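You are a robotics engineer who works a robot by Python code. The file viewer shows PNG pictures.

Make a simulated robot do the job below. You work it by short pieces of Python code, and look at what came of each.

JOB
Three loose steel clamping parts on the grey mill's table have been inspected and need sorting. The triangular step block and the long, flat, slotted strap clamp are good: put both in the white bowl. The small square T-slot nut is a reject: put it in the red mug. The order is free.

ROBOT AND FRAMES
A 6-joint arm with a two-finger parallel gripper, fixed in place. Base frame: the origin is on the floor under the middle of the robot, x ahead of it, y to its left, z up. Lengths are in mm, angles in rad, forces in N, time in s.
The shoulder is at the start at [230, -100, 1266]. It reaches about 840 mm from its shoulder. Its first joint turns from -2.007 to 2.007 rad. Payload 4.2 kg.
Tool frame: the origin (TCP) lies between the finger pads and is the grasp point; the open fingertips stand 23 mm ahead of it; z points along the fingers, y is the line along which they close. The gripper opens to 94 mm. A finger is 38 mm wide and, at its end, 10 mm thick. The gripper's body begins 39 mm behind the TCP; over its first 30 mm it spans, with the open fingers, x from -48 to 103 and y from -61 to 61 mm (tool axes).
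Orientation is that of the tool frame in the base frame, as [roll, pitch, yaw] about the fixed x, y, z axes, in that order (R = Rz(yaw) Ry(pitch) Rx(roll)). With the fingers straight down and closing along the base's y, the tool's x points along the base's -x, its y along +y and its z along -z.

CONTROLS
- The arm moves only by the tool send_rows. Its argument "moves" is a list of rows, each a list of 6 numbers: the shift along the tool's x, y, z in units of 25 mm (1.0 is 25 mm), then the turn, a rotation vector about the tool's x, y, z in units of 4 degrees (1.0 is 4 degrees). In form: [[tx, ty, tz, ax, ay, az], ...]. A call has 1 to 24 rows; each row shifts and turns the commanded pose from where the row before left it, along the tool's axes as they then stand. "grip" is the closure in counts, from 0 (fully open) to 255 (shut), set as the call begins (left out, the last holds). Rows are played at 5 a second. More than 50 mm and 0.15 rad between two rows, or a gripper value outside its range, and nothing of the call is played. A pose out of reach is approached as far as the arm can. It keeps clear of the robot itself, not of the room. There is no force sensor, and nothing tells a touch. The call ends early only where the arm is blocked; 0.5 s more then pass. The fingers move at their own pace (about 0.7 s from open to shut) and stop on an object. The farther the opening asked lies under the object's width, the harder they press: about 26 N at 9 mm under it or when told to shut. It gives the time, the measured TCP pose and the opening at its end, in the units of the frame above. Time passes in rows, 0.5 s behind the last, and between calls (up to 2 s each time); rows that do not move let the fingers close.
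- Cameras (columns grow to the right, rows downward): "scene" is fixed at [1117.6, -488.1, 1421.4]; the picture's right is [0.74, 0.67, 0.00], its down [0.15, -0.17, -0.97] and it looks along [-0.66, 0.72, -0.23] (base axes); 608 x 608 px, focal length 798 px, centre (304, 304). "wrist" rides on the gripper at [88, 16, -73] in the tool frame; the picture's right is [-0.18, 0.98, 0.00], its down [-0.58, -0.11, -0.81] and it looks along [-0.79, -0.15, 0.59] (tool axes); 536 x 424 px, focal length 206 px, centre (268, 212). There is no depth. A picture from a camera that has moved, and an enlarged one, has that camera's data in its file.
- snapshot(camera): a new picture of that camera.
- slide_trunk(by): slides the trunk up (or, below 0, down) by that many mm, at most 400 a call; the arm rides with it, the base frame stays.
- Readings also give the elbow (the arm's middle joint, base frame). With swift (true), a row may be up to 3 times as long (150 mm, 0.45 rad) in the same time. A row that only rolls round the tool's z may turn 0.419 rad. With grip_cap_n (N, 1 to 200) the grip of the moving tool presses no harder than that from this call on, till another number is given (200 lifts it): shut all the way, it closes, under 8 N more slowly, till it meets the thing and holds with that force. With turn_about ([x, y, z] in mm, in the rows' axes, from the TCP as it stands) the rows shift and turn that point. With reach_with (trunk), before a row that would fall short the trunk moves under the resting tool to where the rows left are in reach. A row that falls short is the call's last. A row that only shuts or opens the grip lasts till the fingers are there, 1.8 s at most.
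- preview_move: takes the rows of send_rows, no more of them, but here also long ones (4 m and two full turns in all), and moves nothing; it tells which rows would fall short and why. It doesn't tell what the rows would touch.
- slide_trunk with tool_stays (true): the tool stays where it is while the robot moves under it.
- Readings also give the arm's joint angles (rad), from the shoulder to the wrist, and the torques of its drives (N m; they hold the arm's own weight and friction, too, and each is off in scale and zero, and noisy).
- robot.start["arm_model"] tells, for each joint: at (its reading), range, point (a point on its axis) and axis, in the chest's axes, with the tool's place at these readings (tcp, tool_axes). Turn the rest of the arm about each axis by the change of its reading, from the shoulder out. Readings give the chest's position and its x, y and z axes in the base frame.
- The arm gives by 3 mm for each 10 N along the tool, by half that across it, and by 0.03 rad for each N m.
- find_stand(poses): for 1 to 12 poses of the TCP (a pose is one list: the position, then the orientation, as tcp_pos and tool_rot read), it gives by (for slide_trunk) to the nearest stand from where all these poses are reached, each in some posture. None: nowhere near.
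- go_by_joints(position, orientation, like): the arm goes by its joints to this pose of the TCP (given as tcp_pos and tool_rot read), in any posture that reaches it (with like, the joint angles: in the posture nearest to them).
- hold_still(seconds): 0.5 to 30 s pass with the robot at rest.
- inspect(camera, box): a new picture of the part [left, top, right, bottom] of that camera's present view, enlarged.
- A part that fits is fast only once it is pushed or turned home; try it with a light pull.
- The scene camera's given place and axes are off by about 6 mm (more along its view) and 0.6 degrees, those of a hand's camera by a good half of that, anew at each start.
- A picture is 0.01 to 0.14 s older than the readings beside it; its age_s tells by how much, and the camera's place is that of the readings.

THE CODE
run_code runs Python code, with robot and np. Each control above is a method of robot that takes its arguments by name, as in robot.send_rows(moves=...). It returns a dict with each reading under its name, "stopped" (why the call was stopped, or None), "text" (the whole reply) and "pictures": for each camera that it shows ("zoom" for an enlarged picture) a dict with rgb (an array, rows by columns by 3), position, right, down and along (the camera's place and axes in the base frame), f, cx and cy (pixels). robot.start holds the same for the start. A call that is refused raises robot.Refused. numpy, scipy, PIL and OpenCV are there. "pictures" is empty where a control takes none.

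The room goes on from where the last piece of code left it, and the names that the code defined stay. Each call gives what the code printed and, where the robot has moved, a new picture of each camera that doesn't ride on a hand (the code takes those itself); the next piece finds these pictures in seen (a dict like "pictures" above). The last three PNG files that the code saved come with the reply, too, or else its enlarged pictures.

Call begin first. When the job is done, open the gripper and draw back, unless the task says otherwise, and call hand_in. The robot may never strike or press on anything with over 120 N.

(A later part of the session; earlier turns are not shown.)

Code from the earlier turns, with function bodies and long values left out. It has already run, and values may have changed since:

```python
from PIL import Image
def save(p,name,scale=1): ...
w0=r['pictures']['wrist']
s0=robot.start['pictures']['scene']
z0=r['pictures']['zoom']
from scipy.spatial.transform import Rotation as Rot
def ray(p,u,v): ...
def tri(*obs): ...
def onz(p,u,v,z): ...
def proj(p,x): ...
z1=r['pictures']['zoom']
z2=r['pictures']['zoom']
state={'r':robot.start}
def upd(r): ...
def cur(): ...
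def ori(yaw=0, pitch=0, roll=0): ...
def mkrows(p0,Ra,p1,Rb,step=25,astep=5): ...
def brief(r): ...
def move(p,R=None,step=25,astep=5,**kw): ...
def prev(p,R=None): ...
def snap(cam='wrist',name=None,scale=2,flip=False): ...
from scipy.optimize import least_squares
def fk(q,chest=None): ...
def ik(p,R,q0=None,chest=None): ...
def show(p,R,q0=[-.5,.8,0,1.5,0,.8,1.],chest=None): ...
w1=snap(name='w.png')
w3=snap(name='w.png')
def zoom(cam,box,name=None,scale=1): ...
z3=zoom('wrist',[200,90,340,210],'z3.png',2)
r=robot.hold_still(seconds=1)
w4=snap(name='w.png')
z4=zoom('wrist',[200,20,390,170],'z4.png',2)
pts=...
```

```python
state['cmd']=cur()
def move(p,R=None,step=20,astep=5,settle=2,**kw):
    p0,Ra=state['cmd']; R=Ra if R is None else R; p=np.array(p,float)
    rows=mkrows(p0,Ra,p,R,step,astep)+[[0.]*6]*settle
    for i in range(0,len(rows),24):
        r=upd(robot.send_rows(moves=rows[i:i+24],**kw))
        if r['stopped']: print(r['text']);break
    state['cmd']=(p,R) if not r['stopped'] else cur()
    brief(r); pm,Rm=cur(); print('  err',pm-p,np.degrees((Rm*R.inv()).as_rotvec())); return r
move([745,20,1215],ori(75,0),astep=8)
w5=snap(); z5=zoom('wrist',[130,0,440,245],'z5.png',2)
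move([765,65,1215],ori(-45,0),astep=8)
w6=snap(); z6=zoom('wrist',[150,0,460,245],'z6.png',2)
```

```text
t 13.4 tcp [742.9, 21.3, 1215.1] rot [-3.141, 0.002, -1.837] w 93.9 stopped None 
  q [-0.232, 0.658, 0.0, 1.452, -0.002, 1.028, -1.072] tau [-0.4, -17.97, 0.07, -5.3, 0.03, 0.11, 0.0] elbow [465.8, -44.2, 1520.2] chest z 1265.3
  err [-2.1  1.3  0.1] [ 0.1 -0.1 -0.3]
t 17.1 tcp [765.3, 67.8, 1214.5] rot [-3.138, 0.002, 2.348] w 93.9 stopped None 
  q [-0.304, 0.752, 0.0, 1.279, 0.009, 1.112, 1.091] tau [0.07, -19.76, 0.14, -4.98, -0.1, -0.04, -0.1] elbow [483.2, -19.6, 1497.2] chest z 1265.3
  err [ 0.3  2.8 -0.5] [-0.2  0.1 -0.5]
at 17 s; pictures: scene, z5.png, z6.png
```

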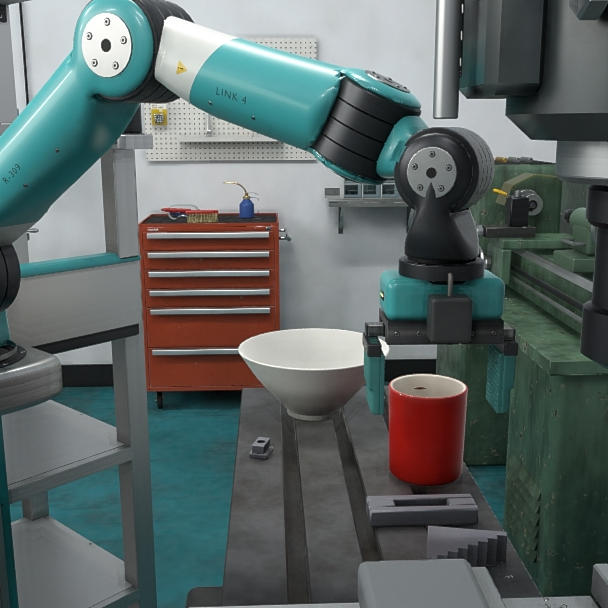

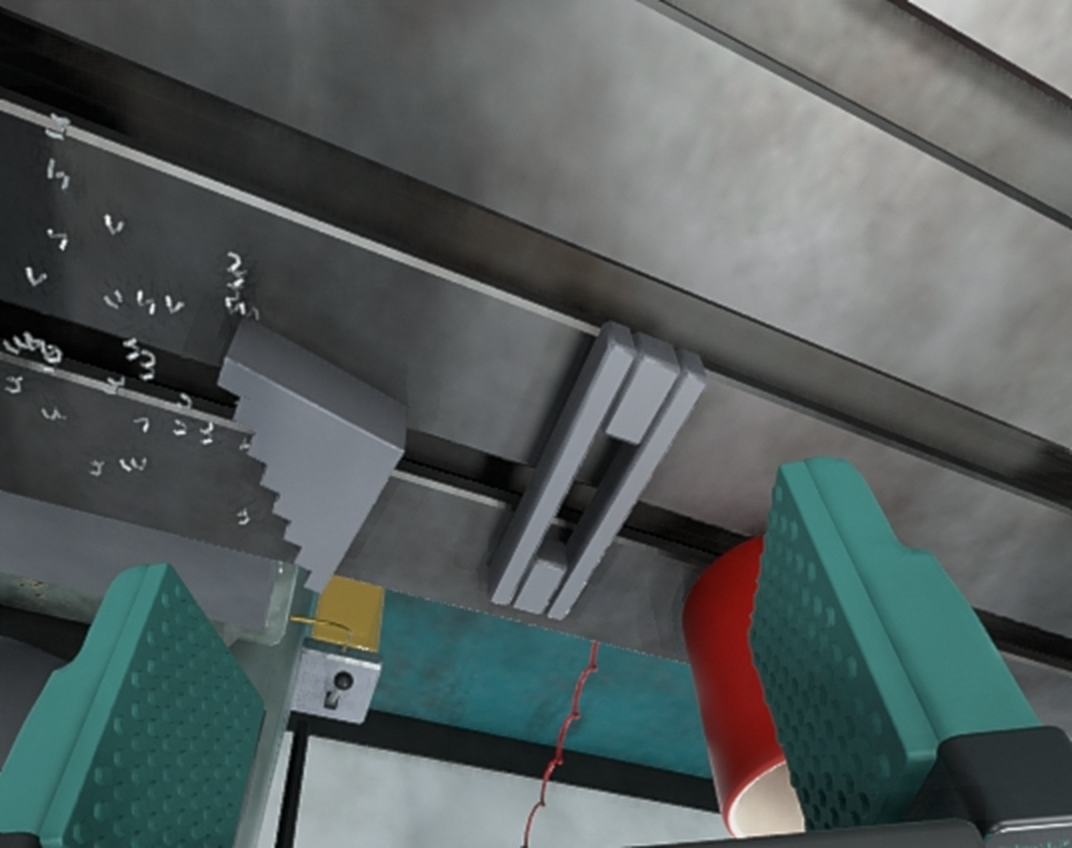

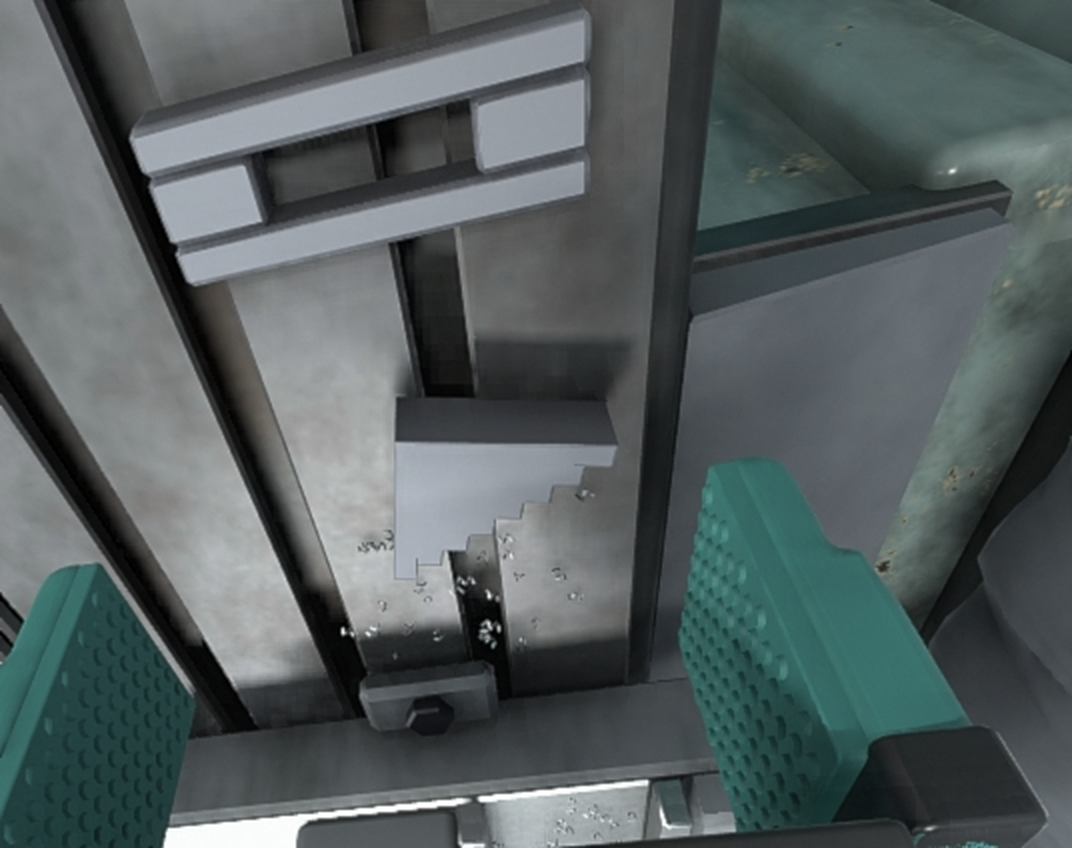

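```python
def h(p,u,v): return (p,u/2,v/2)
OBS={
'A_top':[h(z3,401,567),h(z4,358,464),h(z5,404,450),h(z6,395,442),(z1,281,315)],
'A_bot':[h(z3,406,491),h(z4,359,397),h(z5,406,405),h(z6,397,398)],
'B_top':[h(z3,532,754),h(z4,517,757),h(z5,320,594),h(z6,617,445),(z1,561,336)],
'B2_top':[h(z3,506,761),h(z4,487,769),h(z5,305,586),h(z6,612,466),(z1,562,349)],
'C_top':[h(z3,192,643),h(z4,104,605),h(z5,226,356),h(z6,394,578),(z1,276,430)],
'C2_top':[h(z3,214,669),h(z4,131,645),h(z5,218,382),h(z6,417,578),(z1,312,429)],
'C_bot':[h(z3,210,567),h(z4,122,537),h(z5,243,316)],
'S_farR':[h(z3,856,524),h(z4,948,382),h(z5,566,616),h(z6,586,22),(z1,430,201)],
'S_farL':[h(z3,733,588),h(z4,778,501),h(z5,497,602),h(z6,584,192),(z1,455,252)],
'S_nearL':[h(z3,444,262),h(z5,612,345),h(z6,190,284),(z1,77,262)],
'S_nearR':[h(z3,580,155),h(z5,704,376),h(z6,135,143),(z1,63,210)],
}
def isscene(p): return abs(p['position'][0]-1117.6)<1
def corr(p,x):
    M=np.array([p['right'],p['down'],p['along']],float).T
    q=dict(p); q['position']=np.array(p['position'],float)+M@x[:3]
    M2=M@Rot.from_rotvec(np.radians(x[3:6])).as_matrix()
    q['right'],q['down'],q['along']=M2.T; return q
def ba(OBS,verbose=True):
    names=list(OBS); X0=np.array([tri(*OBS[n])[0] for n in names])
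    cams=sorted({tuple(np.round(p['position'],1)) for n in names for p,_,_ in OBS[n] if not isscene(p)})
    nc=len(cams)
    def f(x,det=False):
        res=[];X=x[12+6*nc:].reshape(-1,3);D={}
        for n,P in zip(names,X):
            for p,u,v in OBS[n]:
                if isscene(p): c=corr(p,x[6:12]);f0=798
                else:
                    k=cams.index(tuple(np.round(p['position'],1)));c=corr(p,x[:6]+x[12+6*k:18+6*k]);f0=205.5
                e=(proj(c,P)-[u,v])*f0/p['f']; res+=list(e/(0.4 if not isscene(p) else 0.6)); D.setdefault(n,[]).append(np.round(e,1).tolist())
        res+=list(x[:3]/2.5)+list(x[3:6]/.3)+list(x[6:9]/[4,4,8])+list(x[9:12]/.5)
        res+=list((x[12:12+6*nc].reshape(-1,6)/[.5,.5,.5,.1,.1,.1]).ravel())
        return D if det else np.array(res)
    s=least_squares(f,np.r_[np.zeros(12+6*nc),X0.ravel()],loss='soft_l1')
    X=dict(zip(names,s.x[12+6*nc:].reshape(-1,3)));D=f(s.x,True)
    print('wrist',np.round(s.x[:6],2).tolist(),'scene',np.round(s.x[6:12],2).tolist(),'cost',s.cost)
    print(s.x[12:12+6*nc].reshape(-1,6))
    for n in names: print(n,X[n],D[n] if verbose else '')
    return X,s.x[:6],s.x[6:12]
for n in OBS: print(n,tri(*[o for o in OBS[n] if not isscene(o[0])]))
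X,cw,cs=ba(OBS)
```

```text
A_top (array([ 776.8,   40.2, 1096.2]), array([1. , 0.4, 0.2, 1.1]))
A_bot (array([ 777.4,   40. , 1071.2]), array([1.1, 0.5, 0.5, 1.2]))
B_top (array([ 832. ,   75.6, 1096.5]), array([1.3, 0.5, 1. , 1.8]))
B2_top (array([ 835.1,   70. , 1096.8]), array([1.5, 0.5, 0.3, 1.4]))
C_top (array([ 805.3,   -3.9, 1095.9]), array([1.3, 0.6, 0.4, 1.3]))
C2_top (array([ 812.1,    0.5, 1096.3]), array([1.4, 0.6, 0.2, 1.7]))
C_bot (array([ 806. ,   -3.7, 1071.7]), array([0.4, 0.5, 0.1]))
S_farR (array([ 760.5,  134. , 1087.4]), array([0.9, 0.5, 0.9, 0.6]))
S_farL (array([ 780.5,  113.2, 1089. ]), array([1.5, 0.4, 0.5, 1.1]))
S_nearL (array([ 712.5,   42.7, 1087.1]), array([1. , 0.5, 1.4]))
S_nearR (array([ 691.6,   63.3, 1085.4]), array([0.6, 0.4, 0.9]))
wrist [-1.18, -0.29, 1.68, 0.01, 0.22, 0.43] scene [0.07, -3.23, -6.24, 0.91, -0.26, -0.35] cost 18.34896404163012
[[ 0.2 -0.1  0.1  0.   0.1  0. ]
 [-0.3 -0.3 -0.1  0.  -0.  -0. ]
 [-0.   0.1  0.2 -0.  -0.   0. ]
 [ 0.1  0.4 -0.1 -0.1  0.   0. ]]
A_top [ 776.9   40.4 1096.3] [[0.0, -0.0], [0.1, -0.1], [-0.1, -0.1], [0.0, 0.0], [0.1, -0.1]]
A_bot [ 777.4   40.4 1071.5] [[-0.0, -0.1], [-0.1, 0.1], [0.1, 0.1], [0.0, -0.0]]
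B_top [ 831.4   75.6 1097. ] [[0.1, -0.1], [0.0, 0.0], [0.5, -0.2], [0.2, 0.5], [-0.0, 0.1]]
B2_top [ 834.7   70.1 1097. ] [[0.4, -0.1], [0.1, 0.0], [-0.0, 0.0], [-0.2, 0.1], [0.0, 0.1]]
C_top [ 805.    -3.3 1095.7] [[0.2, -0.1], [-0.2, 0.1], [0.0, -0.1], [0.1, -0.1], [0.0, -0.1]]
C2_top [ 811.6    1.1 1096.5] [[0.0, -0.2], [-0.0, -0.3], [-0.0, 0.3], [0.0, 0.4], [0.1, 0.1]]
C_bot [ 805.5   -2.8 1071.3] [[-0.1, 0.1], [0.2, 0.0], [0.0, -0.1]]
S_farR [ 761.4  133.8 1087.7] [[-0.2, 0.2], [-0.2, 0.0], [-1.1, 0.4], [-0.2, -0.4], [-0.1, 0.0]]
S_farL [ 781.6  113.2 1088.1] [[0.3, 0.1], [0.1, -0.2], [-1.2, -0.5], [-0.1, -0.0], [0.3, -0.6]]
S_nearL [ 713.1   43.4 1087. ] [[0.0, -0.3], [0.2, -0.0], [0.6, 0.1], [-0.1, -0.2]]
S_nearR [ 692.3   63.8 1086.2] [[-0.3, 0.3], [0.1, 0.2], [-0.1, -0.1], [-0.3, 0.7]]
at 17 s; pictures: none, as the robot has not moved
```

```python
move([690,130,1270],ori(30,0),astep=8)
w7=snap(name='w7.png')
move([530,170,1270],ori(100,0),astep=8)
w8=snap(name='w8.png')
move([560,90,1210],ori(25,0),astep=8)
w9=snap(name='w9.png')
```

```text
t 19.6 tcp [690.1, 130.9, 1269.1] rot [-3.14, 0.001, -2.621] w 93.9 stopped None 
  q [-0.464, 0.565, 0.0, 1.433, 0.0, 1.143, -0.056] tau [0.16, -16.71, 0.04, -5.85, -0.11, 0.13, -0.03] elbow [424.6, -1.7, 1542.4] chest z 1265.3
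  err [ 0.1  0.9 -0.9] [-0.1 -0.1 -0.2]
t 22.0 tcp [529.6, 172.5, 1268.9] rot [3.142, 0.0, -1.403] w 93.9 stopped None 
  q [-0.737, 0.274, 0.0, 1.906, -0.002, 0.963, -1.002] tau [0.6, -11.71, 0.49, -5.14, -0.05, 0.1, 0.05] elbow [326.4, -13.4, 1593.5] chest z 1265.3
  err [-0.4  2.5 -1.1] [ 0.  -0.  -0.4]
t 24.4 tcp [557.9, 91.5, 1208.0] rot [3.14, 0.001, -2.713] w 93.9 stopped None 
  q [-0.529, 0.309, 0.0, 2.084, 0.0, 0.75, 0.101] tau [-0.78, -12.82, 0.22, -3.83, 0.05, 0.14, -0.09] elbow [354.0, -28.8, 1589.7] chest z 1265.3
  err [-2.1  1.5 -2. ] [ 0.1 -0.  -0.4]
at 24 s; pictures: scene, w7.png, w8.png, w9.png
```

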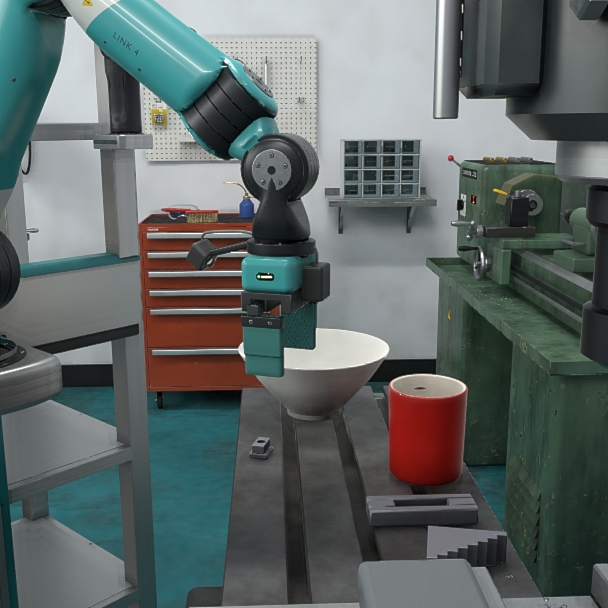

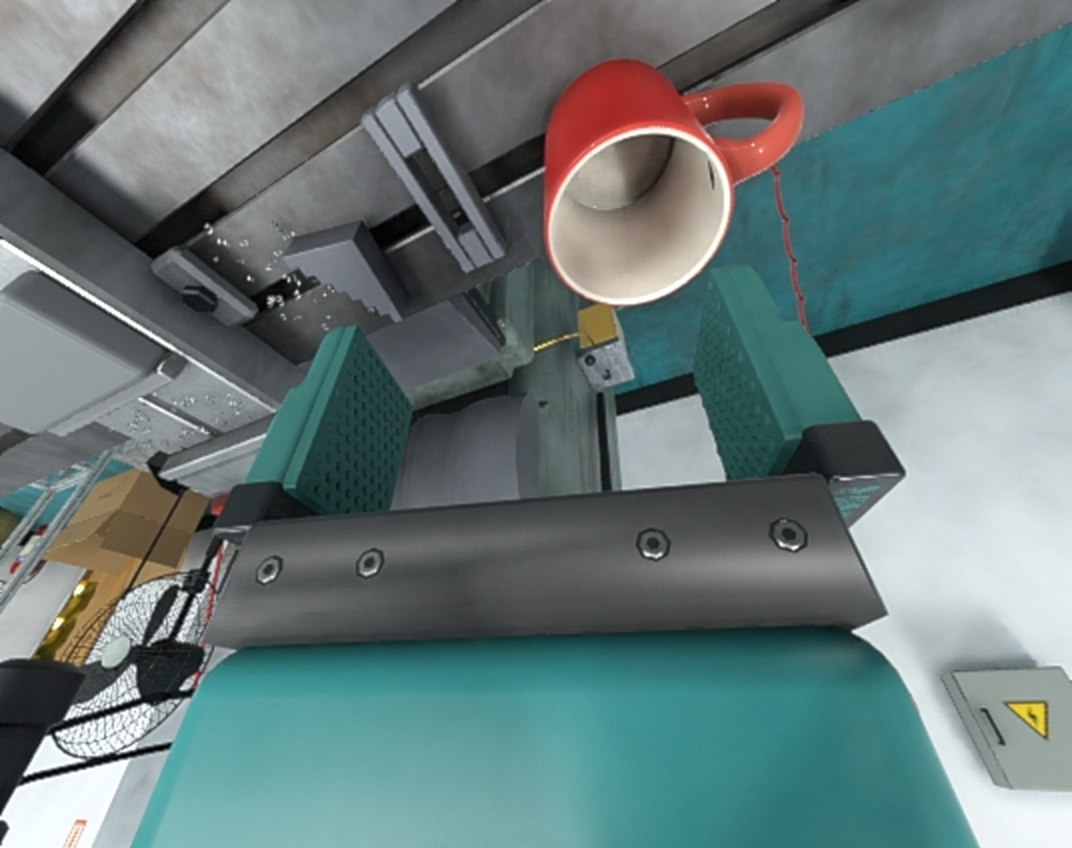

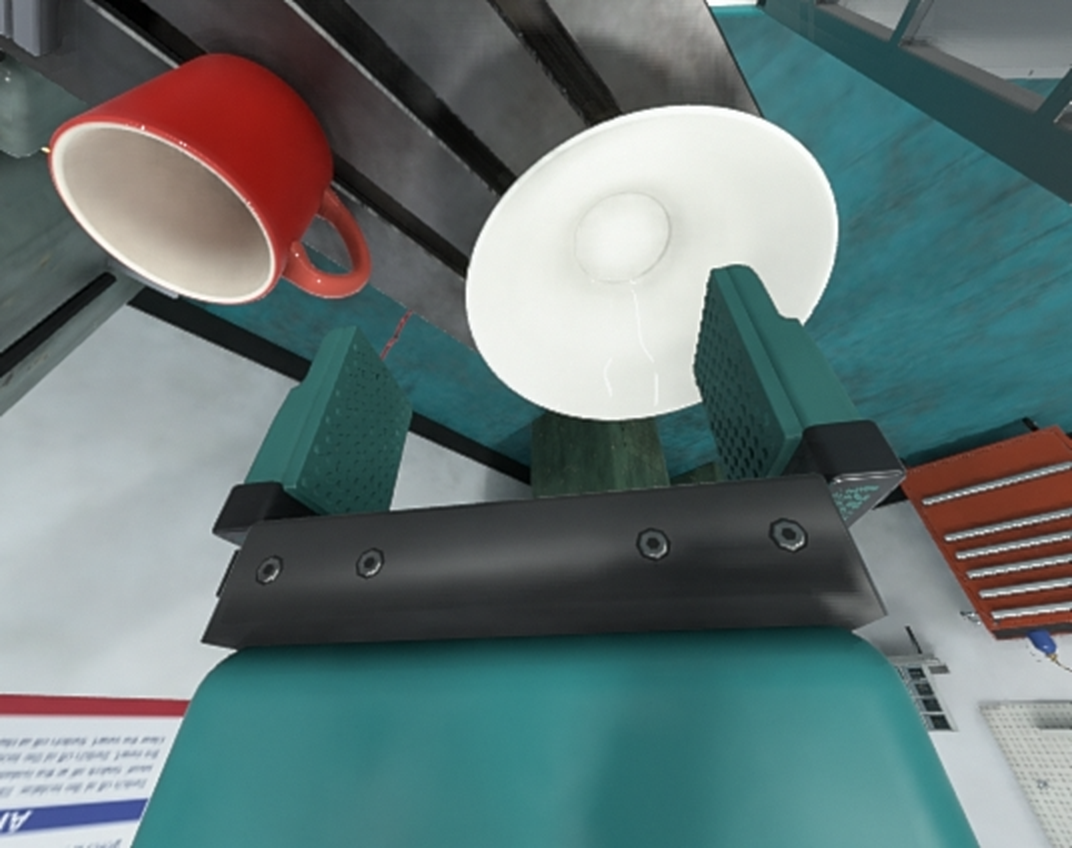

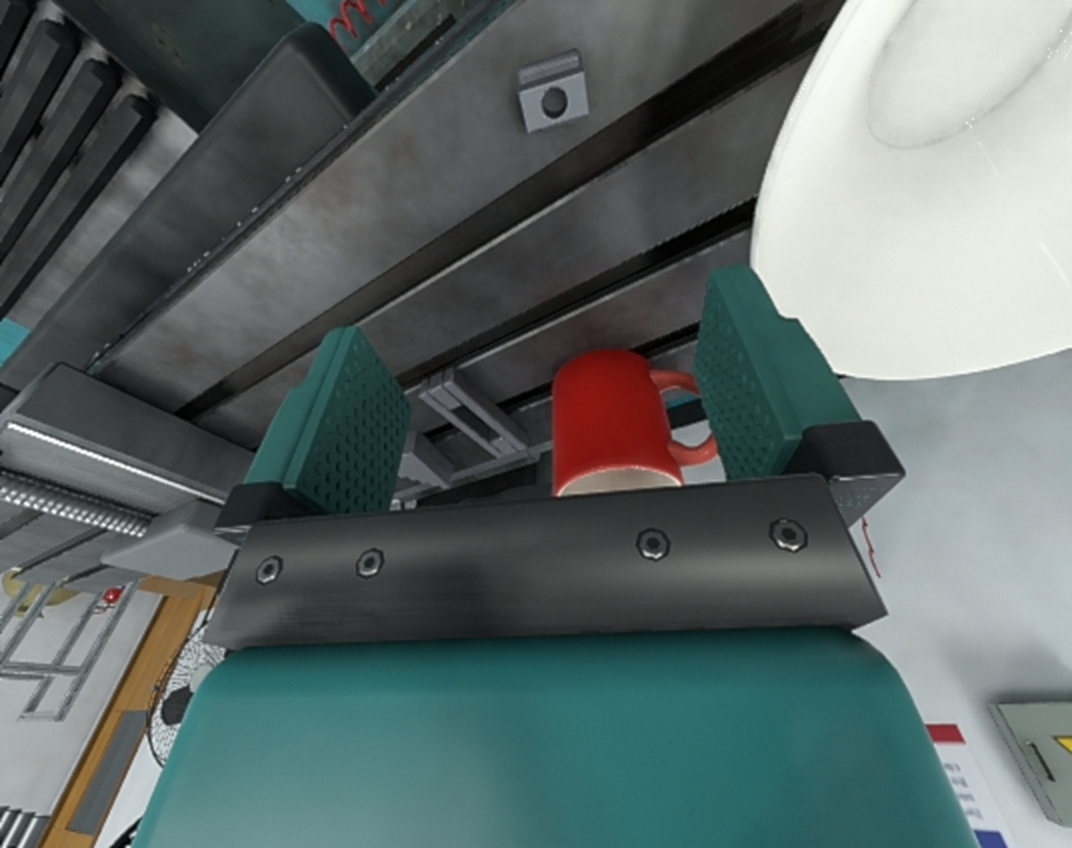

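```python
z9=zoom('wrist',[240,10,320,80],'z9.png',2)
def C(p): return corr(p,cs if isscene(p) else cw)
def ctri(*o): return tri(*[(C(p),u,v) for p,u,v in o])
def fitcirc(obs,x0):
    def f(x):
        return [ (np.linalg.norm(onz(C(p),u,v,x[2])[:2]-x[:2])-x[3])*abs(ray(C(p),u,v)[1][2])**.5 for p,u,v in obs]
    s=least_squares(f,x0);return s.x,np.round(s.fun,1)
mug=[h(w7,*a) for a in [(547,235),(618,304),(732,195),(660,125),(580,160),(700,272),(565,283)]]+[h(w8,*a) for a in [(50,155),(95,121),(225,304),(279,265),(200,163),(120,262)]]+[(z0,342,155),(z0,502,162),(z0,420,134),(z0,425,182)]
print('mug',fitcirc(mug,[690,170,1170,41]))
bowl=[h(w8,*a) for a in [(466,300),(615,419),(838,225),(690,105),(530,168),(500,378),(810,143)]]+[h(w0,*a) for a in [(428,222),(626,222),(527,129),(527,319)]]+[h(w9,*a) for a in [(751,240),(900,379),(790,105),(1040,357)]]+[(z0,37,84),(z0,344,84),(z0,190,41),(z0,190,126)]
print('bowl',fitcirc(bowl,[470,235,1145,90]))
bb=[h(w8,*a) for a in [(575,240),(670,232),(628,192),(617,283)]]+[h(w0,*a) for a in [(500,203),(553,203),(526,174),(527,232)]]+[h(w9,*a) for a in [(868,100),(905,147),(970,122),(895,30)]]
print('bowl bottom',fitcirc(bb,[470,235,1080,25]))
print('nut hole',ctri(h(w9,554,102),(z2,292,249),h(w0,421,267)))
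print('vise clamp bolt',ctri(h(z6,430,715),h(w7,199,298),h(w1,311,183)))
print('vise jaw corner', ctri(h(w4,185,332),h(w1,235,207),h(w7,30,272)))
print('vise jaw corner2', ctri(h(w4,92,475),h(w1,195,280)))
for uv in [(362,562),(468,560),(360,600)]: print([onz(C(s0),*uv,z) for z in (1150,1170,1190)])
```

```text
mug (array([ 683.3,  174.6, 1168.8,   38.9]), array([-0.2, -0.3,  0.1,  0.1, -0.3,  1.1,  0.3,  0. ,  0.5, -1. , -0.1,
       -1.1, -0.5,  1.3,  0.2,  0.2,  0.3]))
bowl (array([ 473.4,  233.4, 1157.8,   95.6]), array([-0.1, -0.2, -1.2, -0. ,  0.3, -0.3,  0.9, -0.9,  0.5, -0.7, -1.2,
        0.1, -0.3,  0.5,  1.2,  0.8, -1.2,  1.6,  1.4]))
bowl bottom (array([ 473.6,  233.1, 1082.5,   30.5]), array([ 0.6,  0.1,  0.4,  1.4, -1.3, -1.9,  0.6, -0.1, -0.1,  0.5, -0.5,
        0.2]))
nut hole (array([ 521.9,   90.4, 1086.3]), array([1.7, 0.7, 1.6]))
vise clamp bolt (array([ 862.1,  -63.7, 1092.8]), array([0.6, 1. , 0.7]))
vise jaw corner (array([ 832.5, -122.3, 1132.1]), array([1.3, 0.8, 1. ]))
vise jaw corner2 (array([ 940.6, -229.3, 1152. ]), array([0.9, 0.9]))
[array([ 828.7, -117. , 1150. ]), array([ 849.9, -144.2, 1170. ]), array([ 871.1, -171.4, 1190. ])]
[array([ 878. ,  -67.3, 1150. ]), array([ 895.7,  -98.1, 1170. ]), array([ 913.3, -128.9, 1190. ])]
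[array([ 854.9, -151.6, 1150. ]), array([ 874.2, -176.3, 1170. ]), array([ 893.5, -201. , 1190. ])]
at 24 s; pictures: z9.png
```

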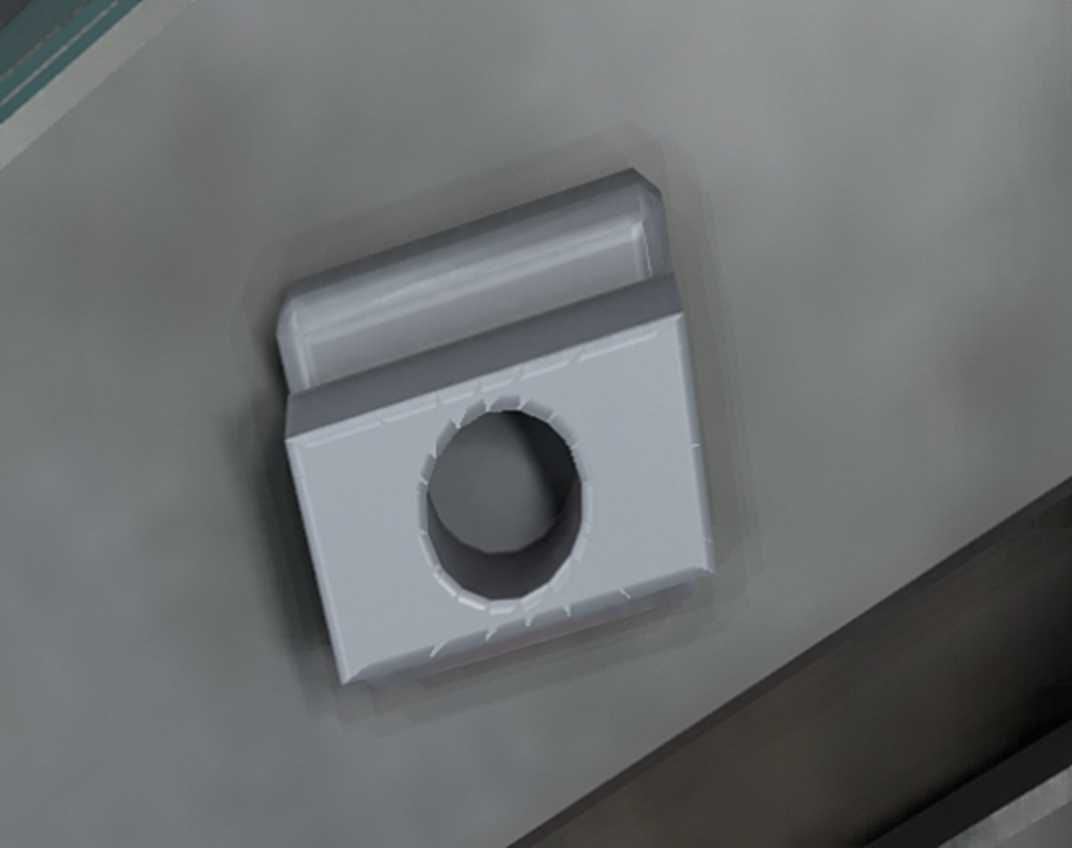

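```python
N={}
for n,a,b in [('nl',(286,441),(205,284)),('nr',(682,312),(271,206)),('fr',(714,571),(376,215)),('fl',(343,684),(315,294))]:
    x,e=ctri(h(z9,*a),(z2,*b));N[n]=onz(C(z9),a[0]/2,a[1]/2,1087.5);print(n,x,e,N[n])
d=(N['nr']-N['nl']+N['fr']-N['fl'])/2;print('len',np.linalg.norm(d),'yaw',np.degrees(np.arctan2(d[1],d[0]))-90,'centre',sum(N.values())/4,'w',np.linalg.norm(N['fl']-N['nl']))
zs=zoom('scene',[225,240,365,380])
from PIL import ImageDraw
def overlay(p,P3,name,scale=2,col=(255,255,0)):
    im=Image.fromarray(p['rgb']).resize((p['rgb'].shape[1]*scale,p['rgb'].shape[0]*scale),Image.LANCZOS);d=ImageDraw.Draw(im)
    for x in P3:
        u,v=proj(C(p),x)*scale;d.ellipse([u-3,v-3,u+3,v+3],outline=col)
    im.save(name)
def toolpts(L):
    p,R=cur();return [p+R.apply(x) for x in L]
overlay(zs,toolpts([(x,y,23) for x in(-19,19) for y in (-57,-47,47,57)]+[(x,y,-39) for x in(-19,19) for y in (-61,61)]),'o.png')
```

```text
nl [ 523.3   75.5 1087.5] [0.8 0.8] [ 523.8   76.1 1087.5]
nr [ 511.4   97.5 1087.6] [0.6 0.6] [ 511.9   98.  1087.5]
fr [ 523.2  103.8 1087.9] [0.7 0.7] [ 523.8  104.4 1087.5]
fl [ 535.1   81.9 1087.8] [0.7 0.7] [ 535.6   82.5 1087.5]
len 24.97778205953871 yaw 28.43279677749939 centre [ 523.8   90.2 1087.5] w 13.50992099459038
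at 24 s; pictures: o.png
```

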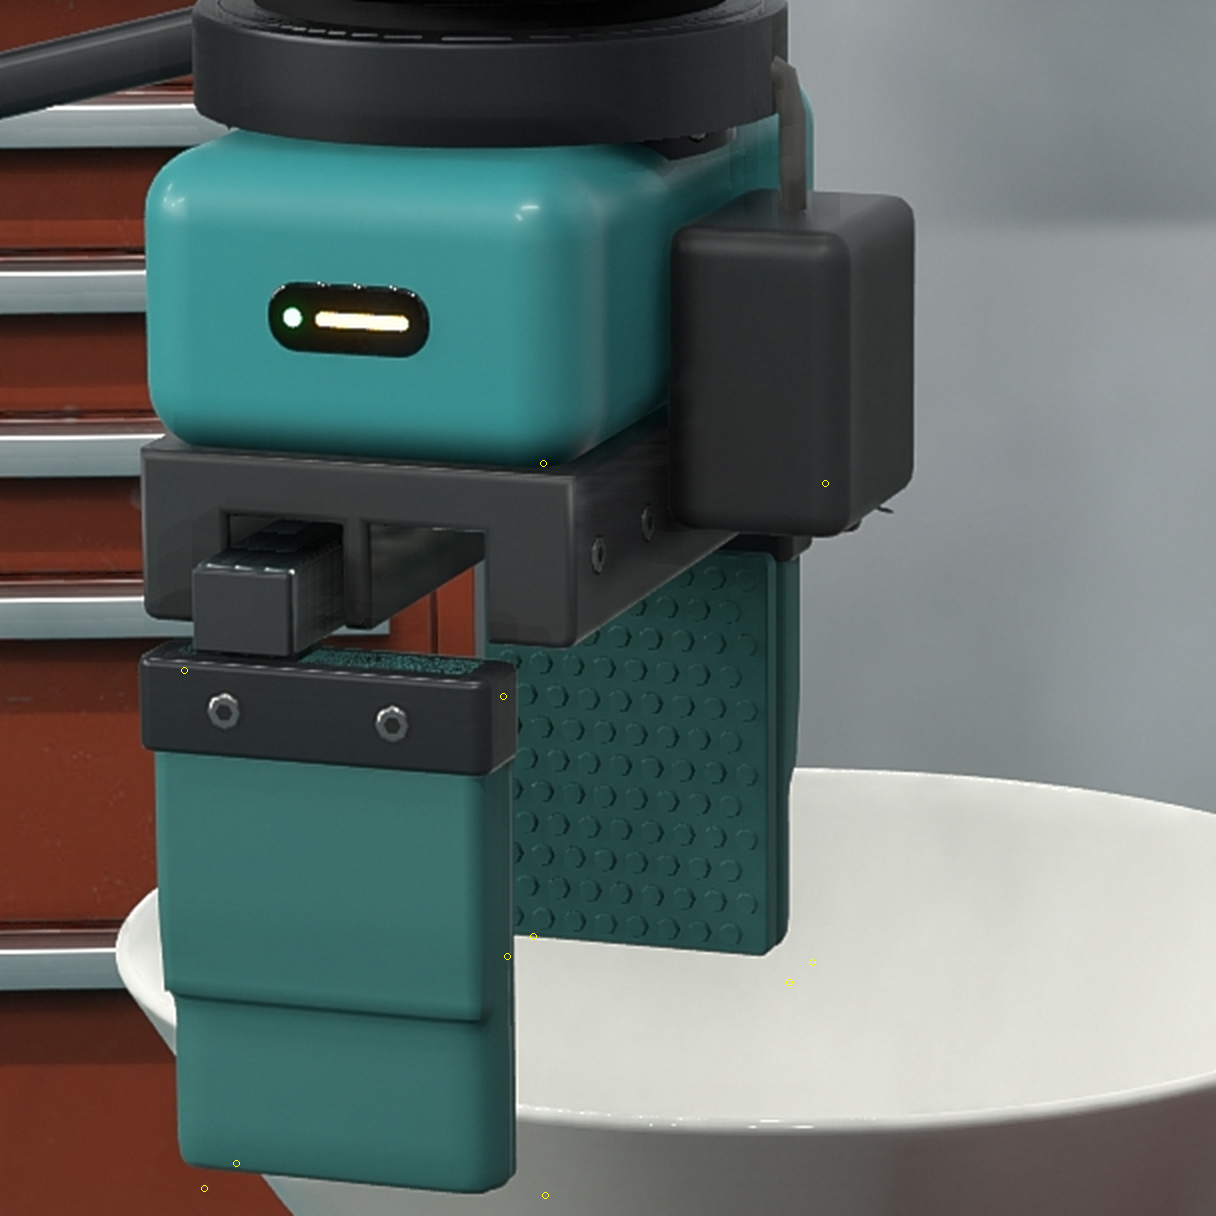

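```python
def g(w): return int(round(255*(1-w/94.)))
def fine(p,R=None,n=2,tol=0.8,**kw):
    # go to p, then trim the command so that the measured pose meets it
    p=np.array(p,float); R=state['cmd'][1] if R is None else R
    off=state.get('off',np.zeros(3))
    r=move(p+off,R,**kw)
    for i in range(n):
        e=p-cur()[0]
        if np.linalg.norm(e)<tol or np.linalg.norm(e)>6 or r['stopped']: break
        off=off+0.7*e; r=move(p+off,R,settle=2)
    state['off']=off
    return r
Rn=ori(118.4,0)
pn=np.array([523.6,90.0,0])+Rn.apply([8,0,0]); print(pn)
move([pn[0],pn[1],1210],Rn,astep=8,grip=g(42))
fine([pn[0],pn[1],1150],Rn,step=12)
wa=snap(name='w.png'); za=zoom('scene',[190,290,370,470],'z.png',2)
```

```text
[527.4  83.    0. ]
t 27.3 tcp [527.1, 84.4, 1208.5] rot [-3.14, 0.004, -1.084] w 42.0 stopped None 
  q [-0.555, 0.244, 0.0, 2.189, -0.002, 0.71, -1.503] tau [-0.27, -10.83, -0.08, -4.18, 0.03, -0.04, -0.02] elbow [329.8, -36.4, 1597.5] chest z 1265.3
  err [-0.3  1.4 -1.5] [ 0.2  0.  -0.5]
t 28.9 tcp [527.5, 85.9, 1146.6] rot [-3.142, 0.0, -1.086] w 42.0 stopped None 
  q [-0.557, 0.387, 0.0, 2.238, -0.002, 0.518, -1.497] tau [0.16, -12.23, 0.02, -2.98, -0.05, 0.03, -0.09] elbow [370.3, -13.5, 1576.9] chest z 1265.3
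  err [ 0.1  2.9 -3.4] [-0.   0.  -0.6]
t 29.6 tcp [526.8, 84.3, 1151.4] rot [-3.142, 0.0, -1.086] w 42.0 stopped None 
  q [-0.552, 0.377, 0.0, 2.239, -0.002, 0.525, -1.503] tau [0.02, -12.01, 0.06, -2.77, 0.02, 0.0, -0.05] elbow [365.7, -20.2, 1577.6] chest z 1265.3
  err [-0.5  3.4 -1. ] [-0.   0.  -0.6]
t 30.3 tcp [527.6, 82.1, 1149.7] rot [-3.142, 0.0, -1.086] w 42.0 stopped None 
  q [-0.548, 0.375, 0.0, 2.243, -0.002, 0.524, -1.506] tau [-0.26, -12.17, 0.15, -2.72, 0.02, 0.07, 0.05] elbow [365.7, -20.2, 1577.6] chest z 1265.3
  err [-0.2  2.1 -1.7] [-0.   0.  -0.6]
at 30 s; pictures: scene, w.png, z.png
```

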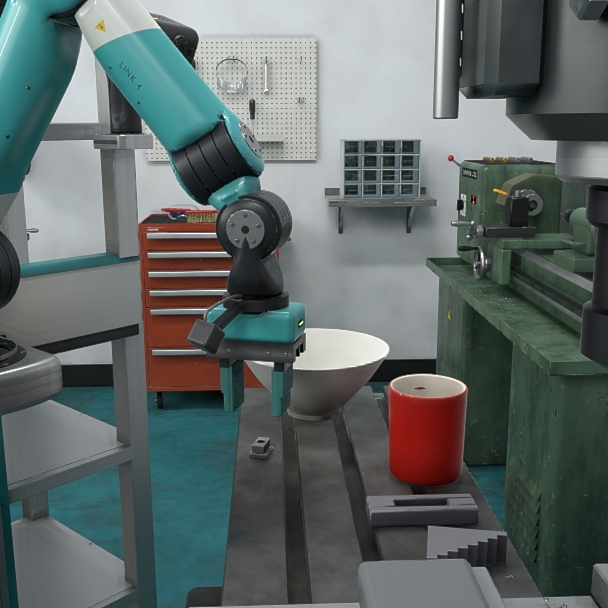

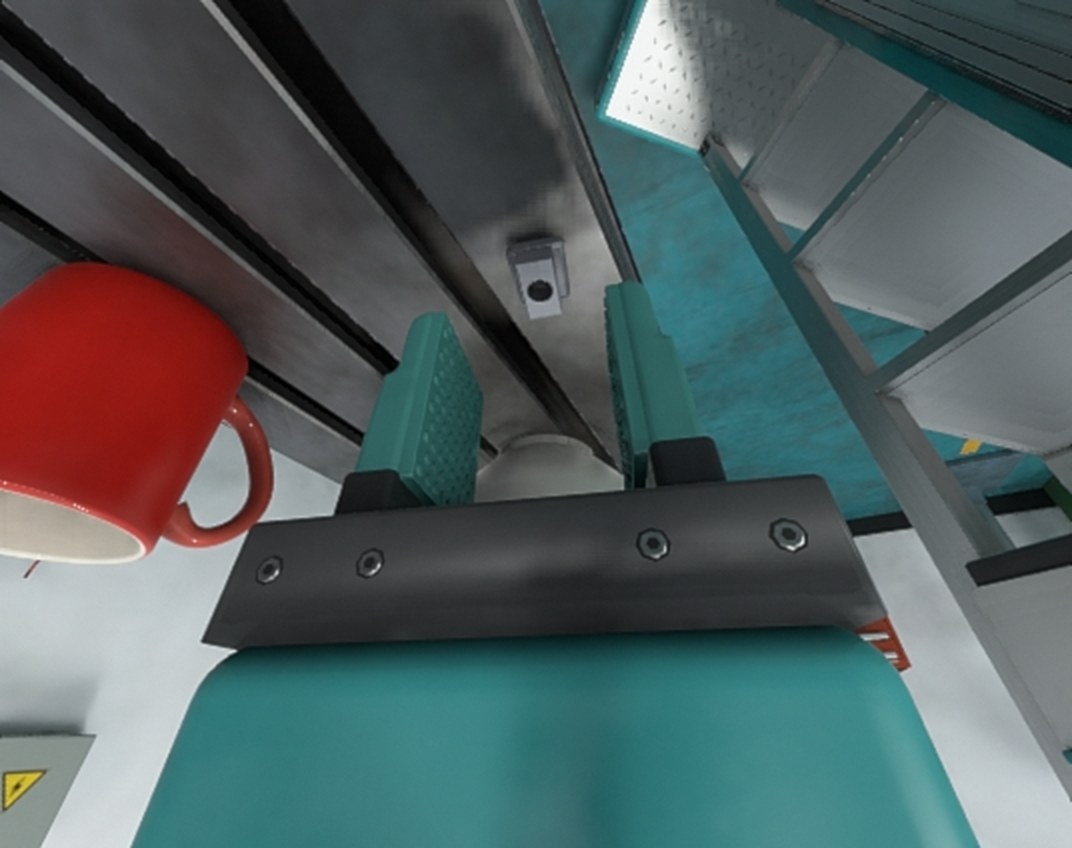

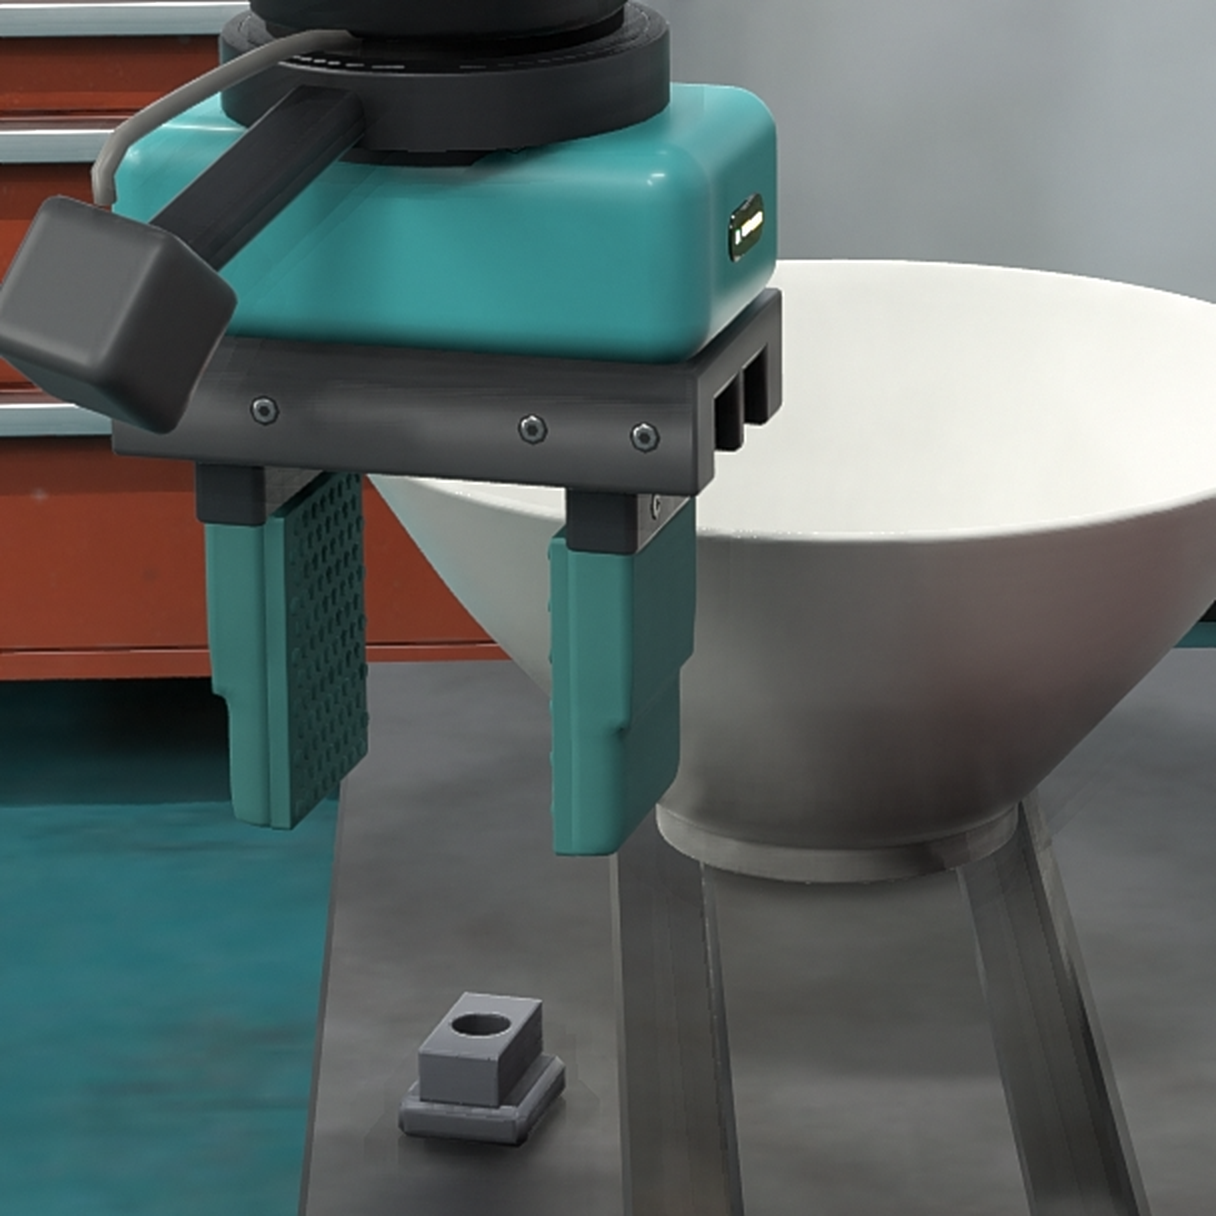

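```python
def totool(x):
    p,R=cur();return R.inv().apply(x-p)
for n,a,b in [('fingR',(606,287),(291,829)),('fingL',(446,314),(556,855)),('nut nr',(553,259),(419,1052)),('nut nl',(521,263),(498,1060)),('nut fl',(530,319),(542,998)),('nut fr',(561,313),(465,992))]:
    x,e=ctri(h(wa,*a),h(za,*b));print(n,x,e,'tool',totool(x))
for y in (-21,21):
    x=toolpts([(19,y,23)])[0];print(y,2*proj(C(wa),x),2*proj(wa,x),2*proj(C(za),x))
for n in N: print(n,2*proj(C(wa),N[n]),2*proj(C(za),N[n]))
zb=zoom('wrist',[190,105,350,215],'z.png',2)
```

```text
fingR [ 516.6   55.3 1129.2] [1.4 1.4] tool [18.6 22.2 20.5]
fingL [ 555.7   75.2 1130. ] [1.3 1.3] tool [ 19.2 -21.6  19.7]
nut nr [ 522.7   76.5 1086.9] [1.1 1.1] tool [ 2.6  6.9 62.8]
nut nl [ 533.6   82.5 1086.4] [0.1 0.1] tool [ 2.4 -5.5 63.3]
nut fl [ 523.6  103.5 1088.7] [0.8 0.8] tool [-20.8  -6.4  61. ]
nut fr [ 512.4   96.8 1088.6] [1.1 1.1] tool [-20.1   6.6  61.1]
-21 [452.4 302.7] [452.  302.8] [559.2 868.9]
21 [604.6 277.2] [601.8 278.7] [306.3 843.6]
nl [552.9 255.9] [ 427.8 1049. ]
nr [563.  311.9] [473.7 993. ]
fr [530.2 317.3] [ 551.3 1001.1]
fl [515.8 262.9] [ 507.4 1057.3]
at 30 s; pictures: z.png
```

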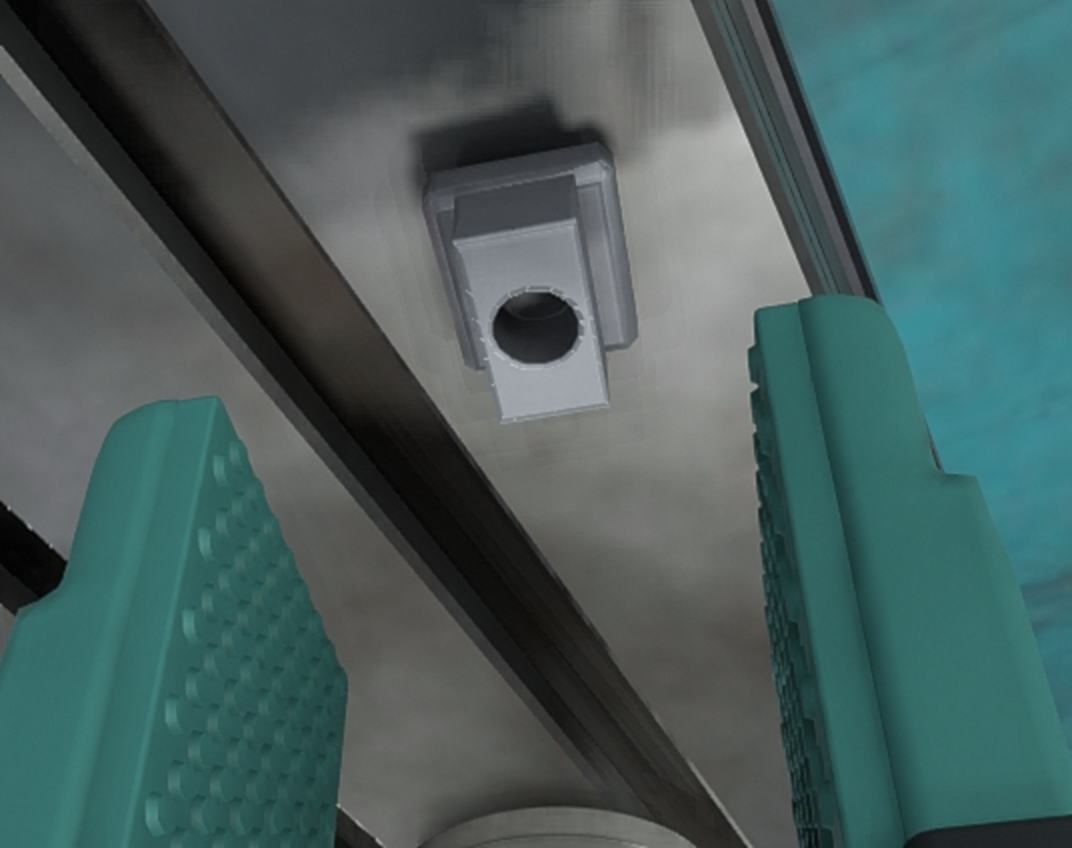

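```python
fine([527.6,82.4,1118],Rn,step=8,n=1,grip=g(30))
fine([527.6,82.4,1102],Rn,step=5,n=1)
wa=snap(name='w.png'); za=zoom('scene',[210,380,310,480],'z.png',1.5)
```

```text
t 32.0 tcp [527.9, 79.7, 1119.3] rot [-3.142, 0.0, -1.086] w 29.8 stopped None 
  q [-0.545, 0.459, 0.0, 2.262, -0.002, 0.421, -1.511] tau [0.14, -13.0, -0.19, -1.87, 0.03, -0.01, -0.05] elbow [387.0, -3.1, 1561.1] chest z 1265.3
  err [-0.1  0.3 -0.1] [-0.   0.  -0.6]
t 32.7 tcp [529.0, 83.3, 1118.5] rot [-3.142, 0.0, -1.086] w 29.8 stopped None 
  q [-0.55, 0.463, 0.0, 2.253, -0.002, 0.426, -1.504] tau [-0.1, -12.77, -0.03, -2.49, -0.02, 0.01, -0.02] elbow [389.2, -3.9, 1563.7] chest z 1265.3
  err [1.3 2.  0. ] [-0.   0.  -0.6]
t 34.0 tcp [528.8, 83.6, 1101.2] rot [-3.142, 0.0, -1.086] w 29.8 stopped None 
  q [-0.55, 0.51, 0.0, 2.257, -0.002, 0.375, -1.506] tau [-0.7, -12.78, 0.34, -1.8, -0.04, -0.01, 0.02] elbow [404.0, 5.4, 1554.6] chest z 1265.3
  err [ 1.1  2.3 -1.3] [-0.   0.  -0.6]
t 34.7 tcp [526.7, 82.7, 1103.6] rot [-3.142, 0.0, -1.086] w 29.8 stopped None 
  q [-0.553, 0.504, 0.0, 2.262, -0.002, 0.375, -1.503] tau [-0.32, -12.92, 0.15, -1.73, -0.01, 0.11, 0.0] elbow [399.5, 6.0, 1554.8] chest z 1265.3
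  err [-0.2  2.2  0.5] [-0.   0.  -0.6]
at 35 s; pictures: scene, w.png, z.png
```

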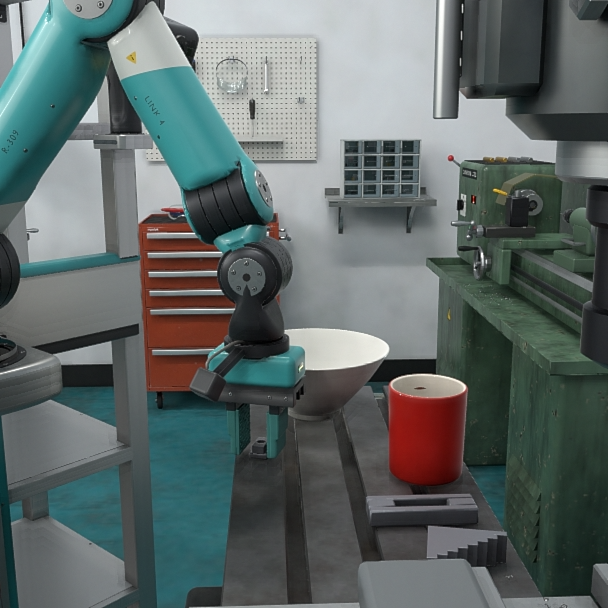

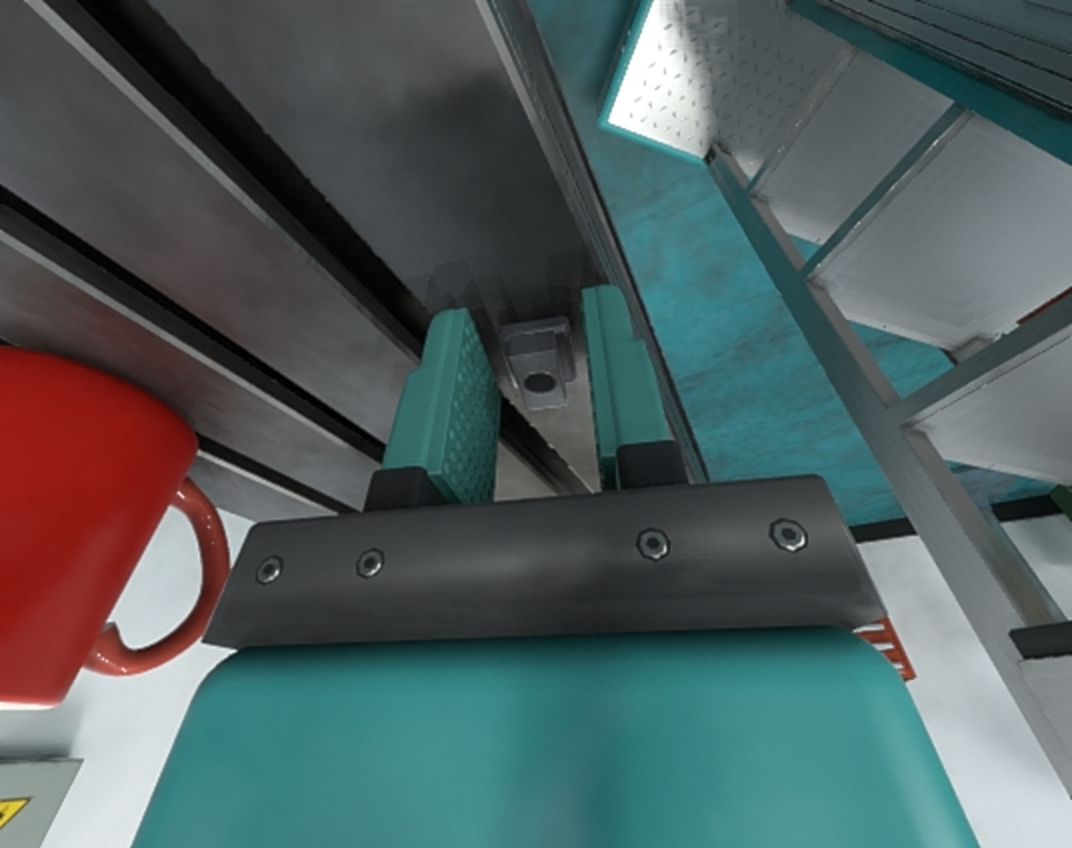

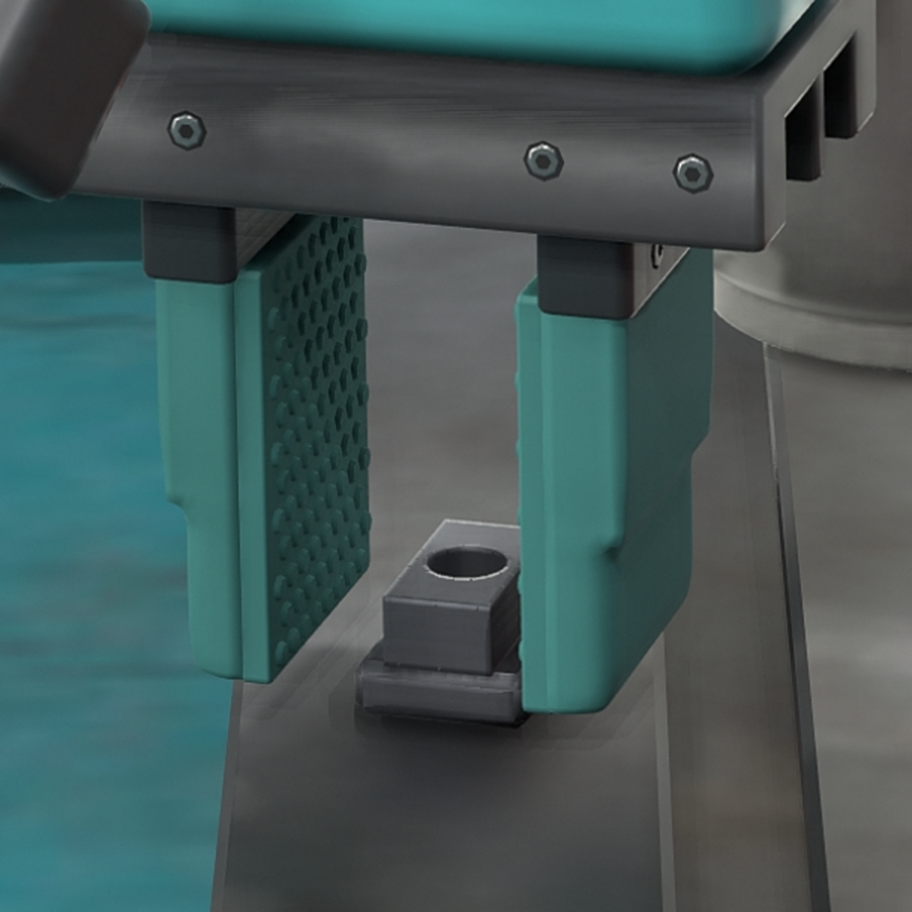

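```python
def rel(d,R=None,**kw): return move(state['cmd'][0]+np.array(d,float),R,**kw)
rel([0,0,-1.5])
def grip(c,n=5,**kw):
    r=upd(robot.send_rows(moves=[[0.]*6]*n,grip=c,**kw));brief(r);return r
grip(g(20),2)
grip(255,6,grip_cap_n=20)
za=zoom('scene',[210,380,310,480],'z.png',1.5)
```

```text
t 35.4 tcp [527.4, 81.9, 1100.7] rot [-3.142, 0.0, -1.086] w 29.8 stopped None 
  q [-0.55, 0.51, 0.0, 2.26, -0.002, 0.372, -1.506] tau [-0.49, -12.7, 0.25, -2.11, -0.1, -0.02, -0.02] elbow [401.5, 7.8, 1554.5] chest z 1265.3
  err [ 0.5  1.4 -0.8] [-0.   0.  -0.6]
t 36.2 tcp [527.6, 81.9, 1100.6] rot [-3.142, 0.0, -1.086] w 19.8 stopped None 
  q [-0.55, 0.51, 0.0, 2.26, -0.002, 0.372, -1.506] tau [-0.23, -12.91, -0.14, -2.38, -0.01, 0.05, -0.02] elbow [401.5, 7.8, 1554.5] chest z 1265.3
t 38.0 tcp [527.2, 82.3, 1100.5] rot [-3.142, 0.0, -1.086] w 12.7 stopped None 
  q [-0.55, 0.51, 0.0, 2.26, -0.002, 0.37, -1.504] tau [-0.34, -12.75, 0.07, -2.1, 0.04, 0.01, -0.02] elbow [401.5, 7.8, 1554.5] chest z 1265.3
at 38 s; pictures: scene, z.png
```

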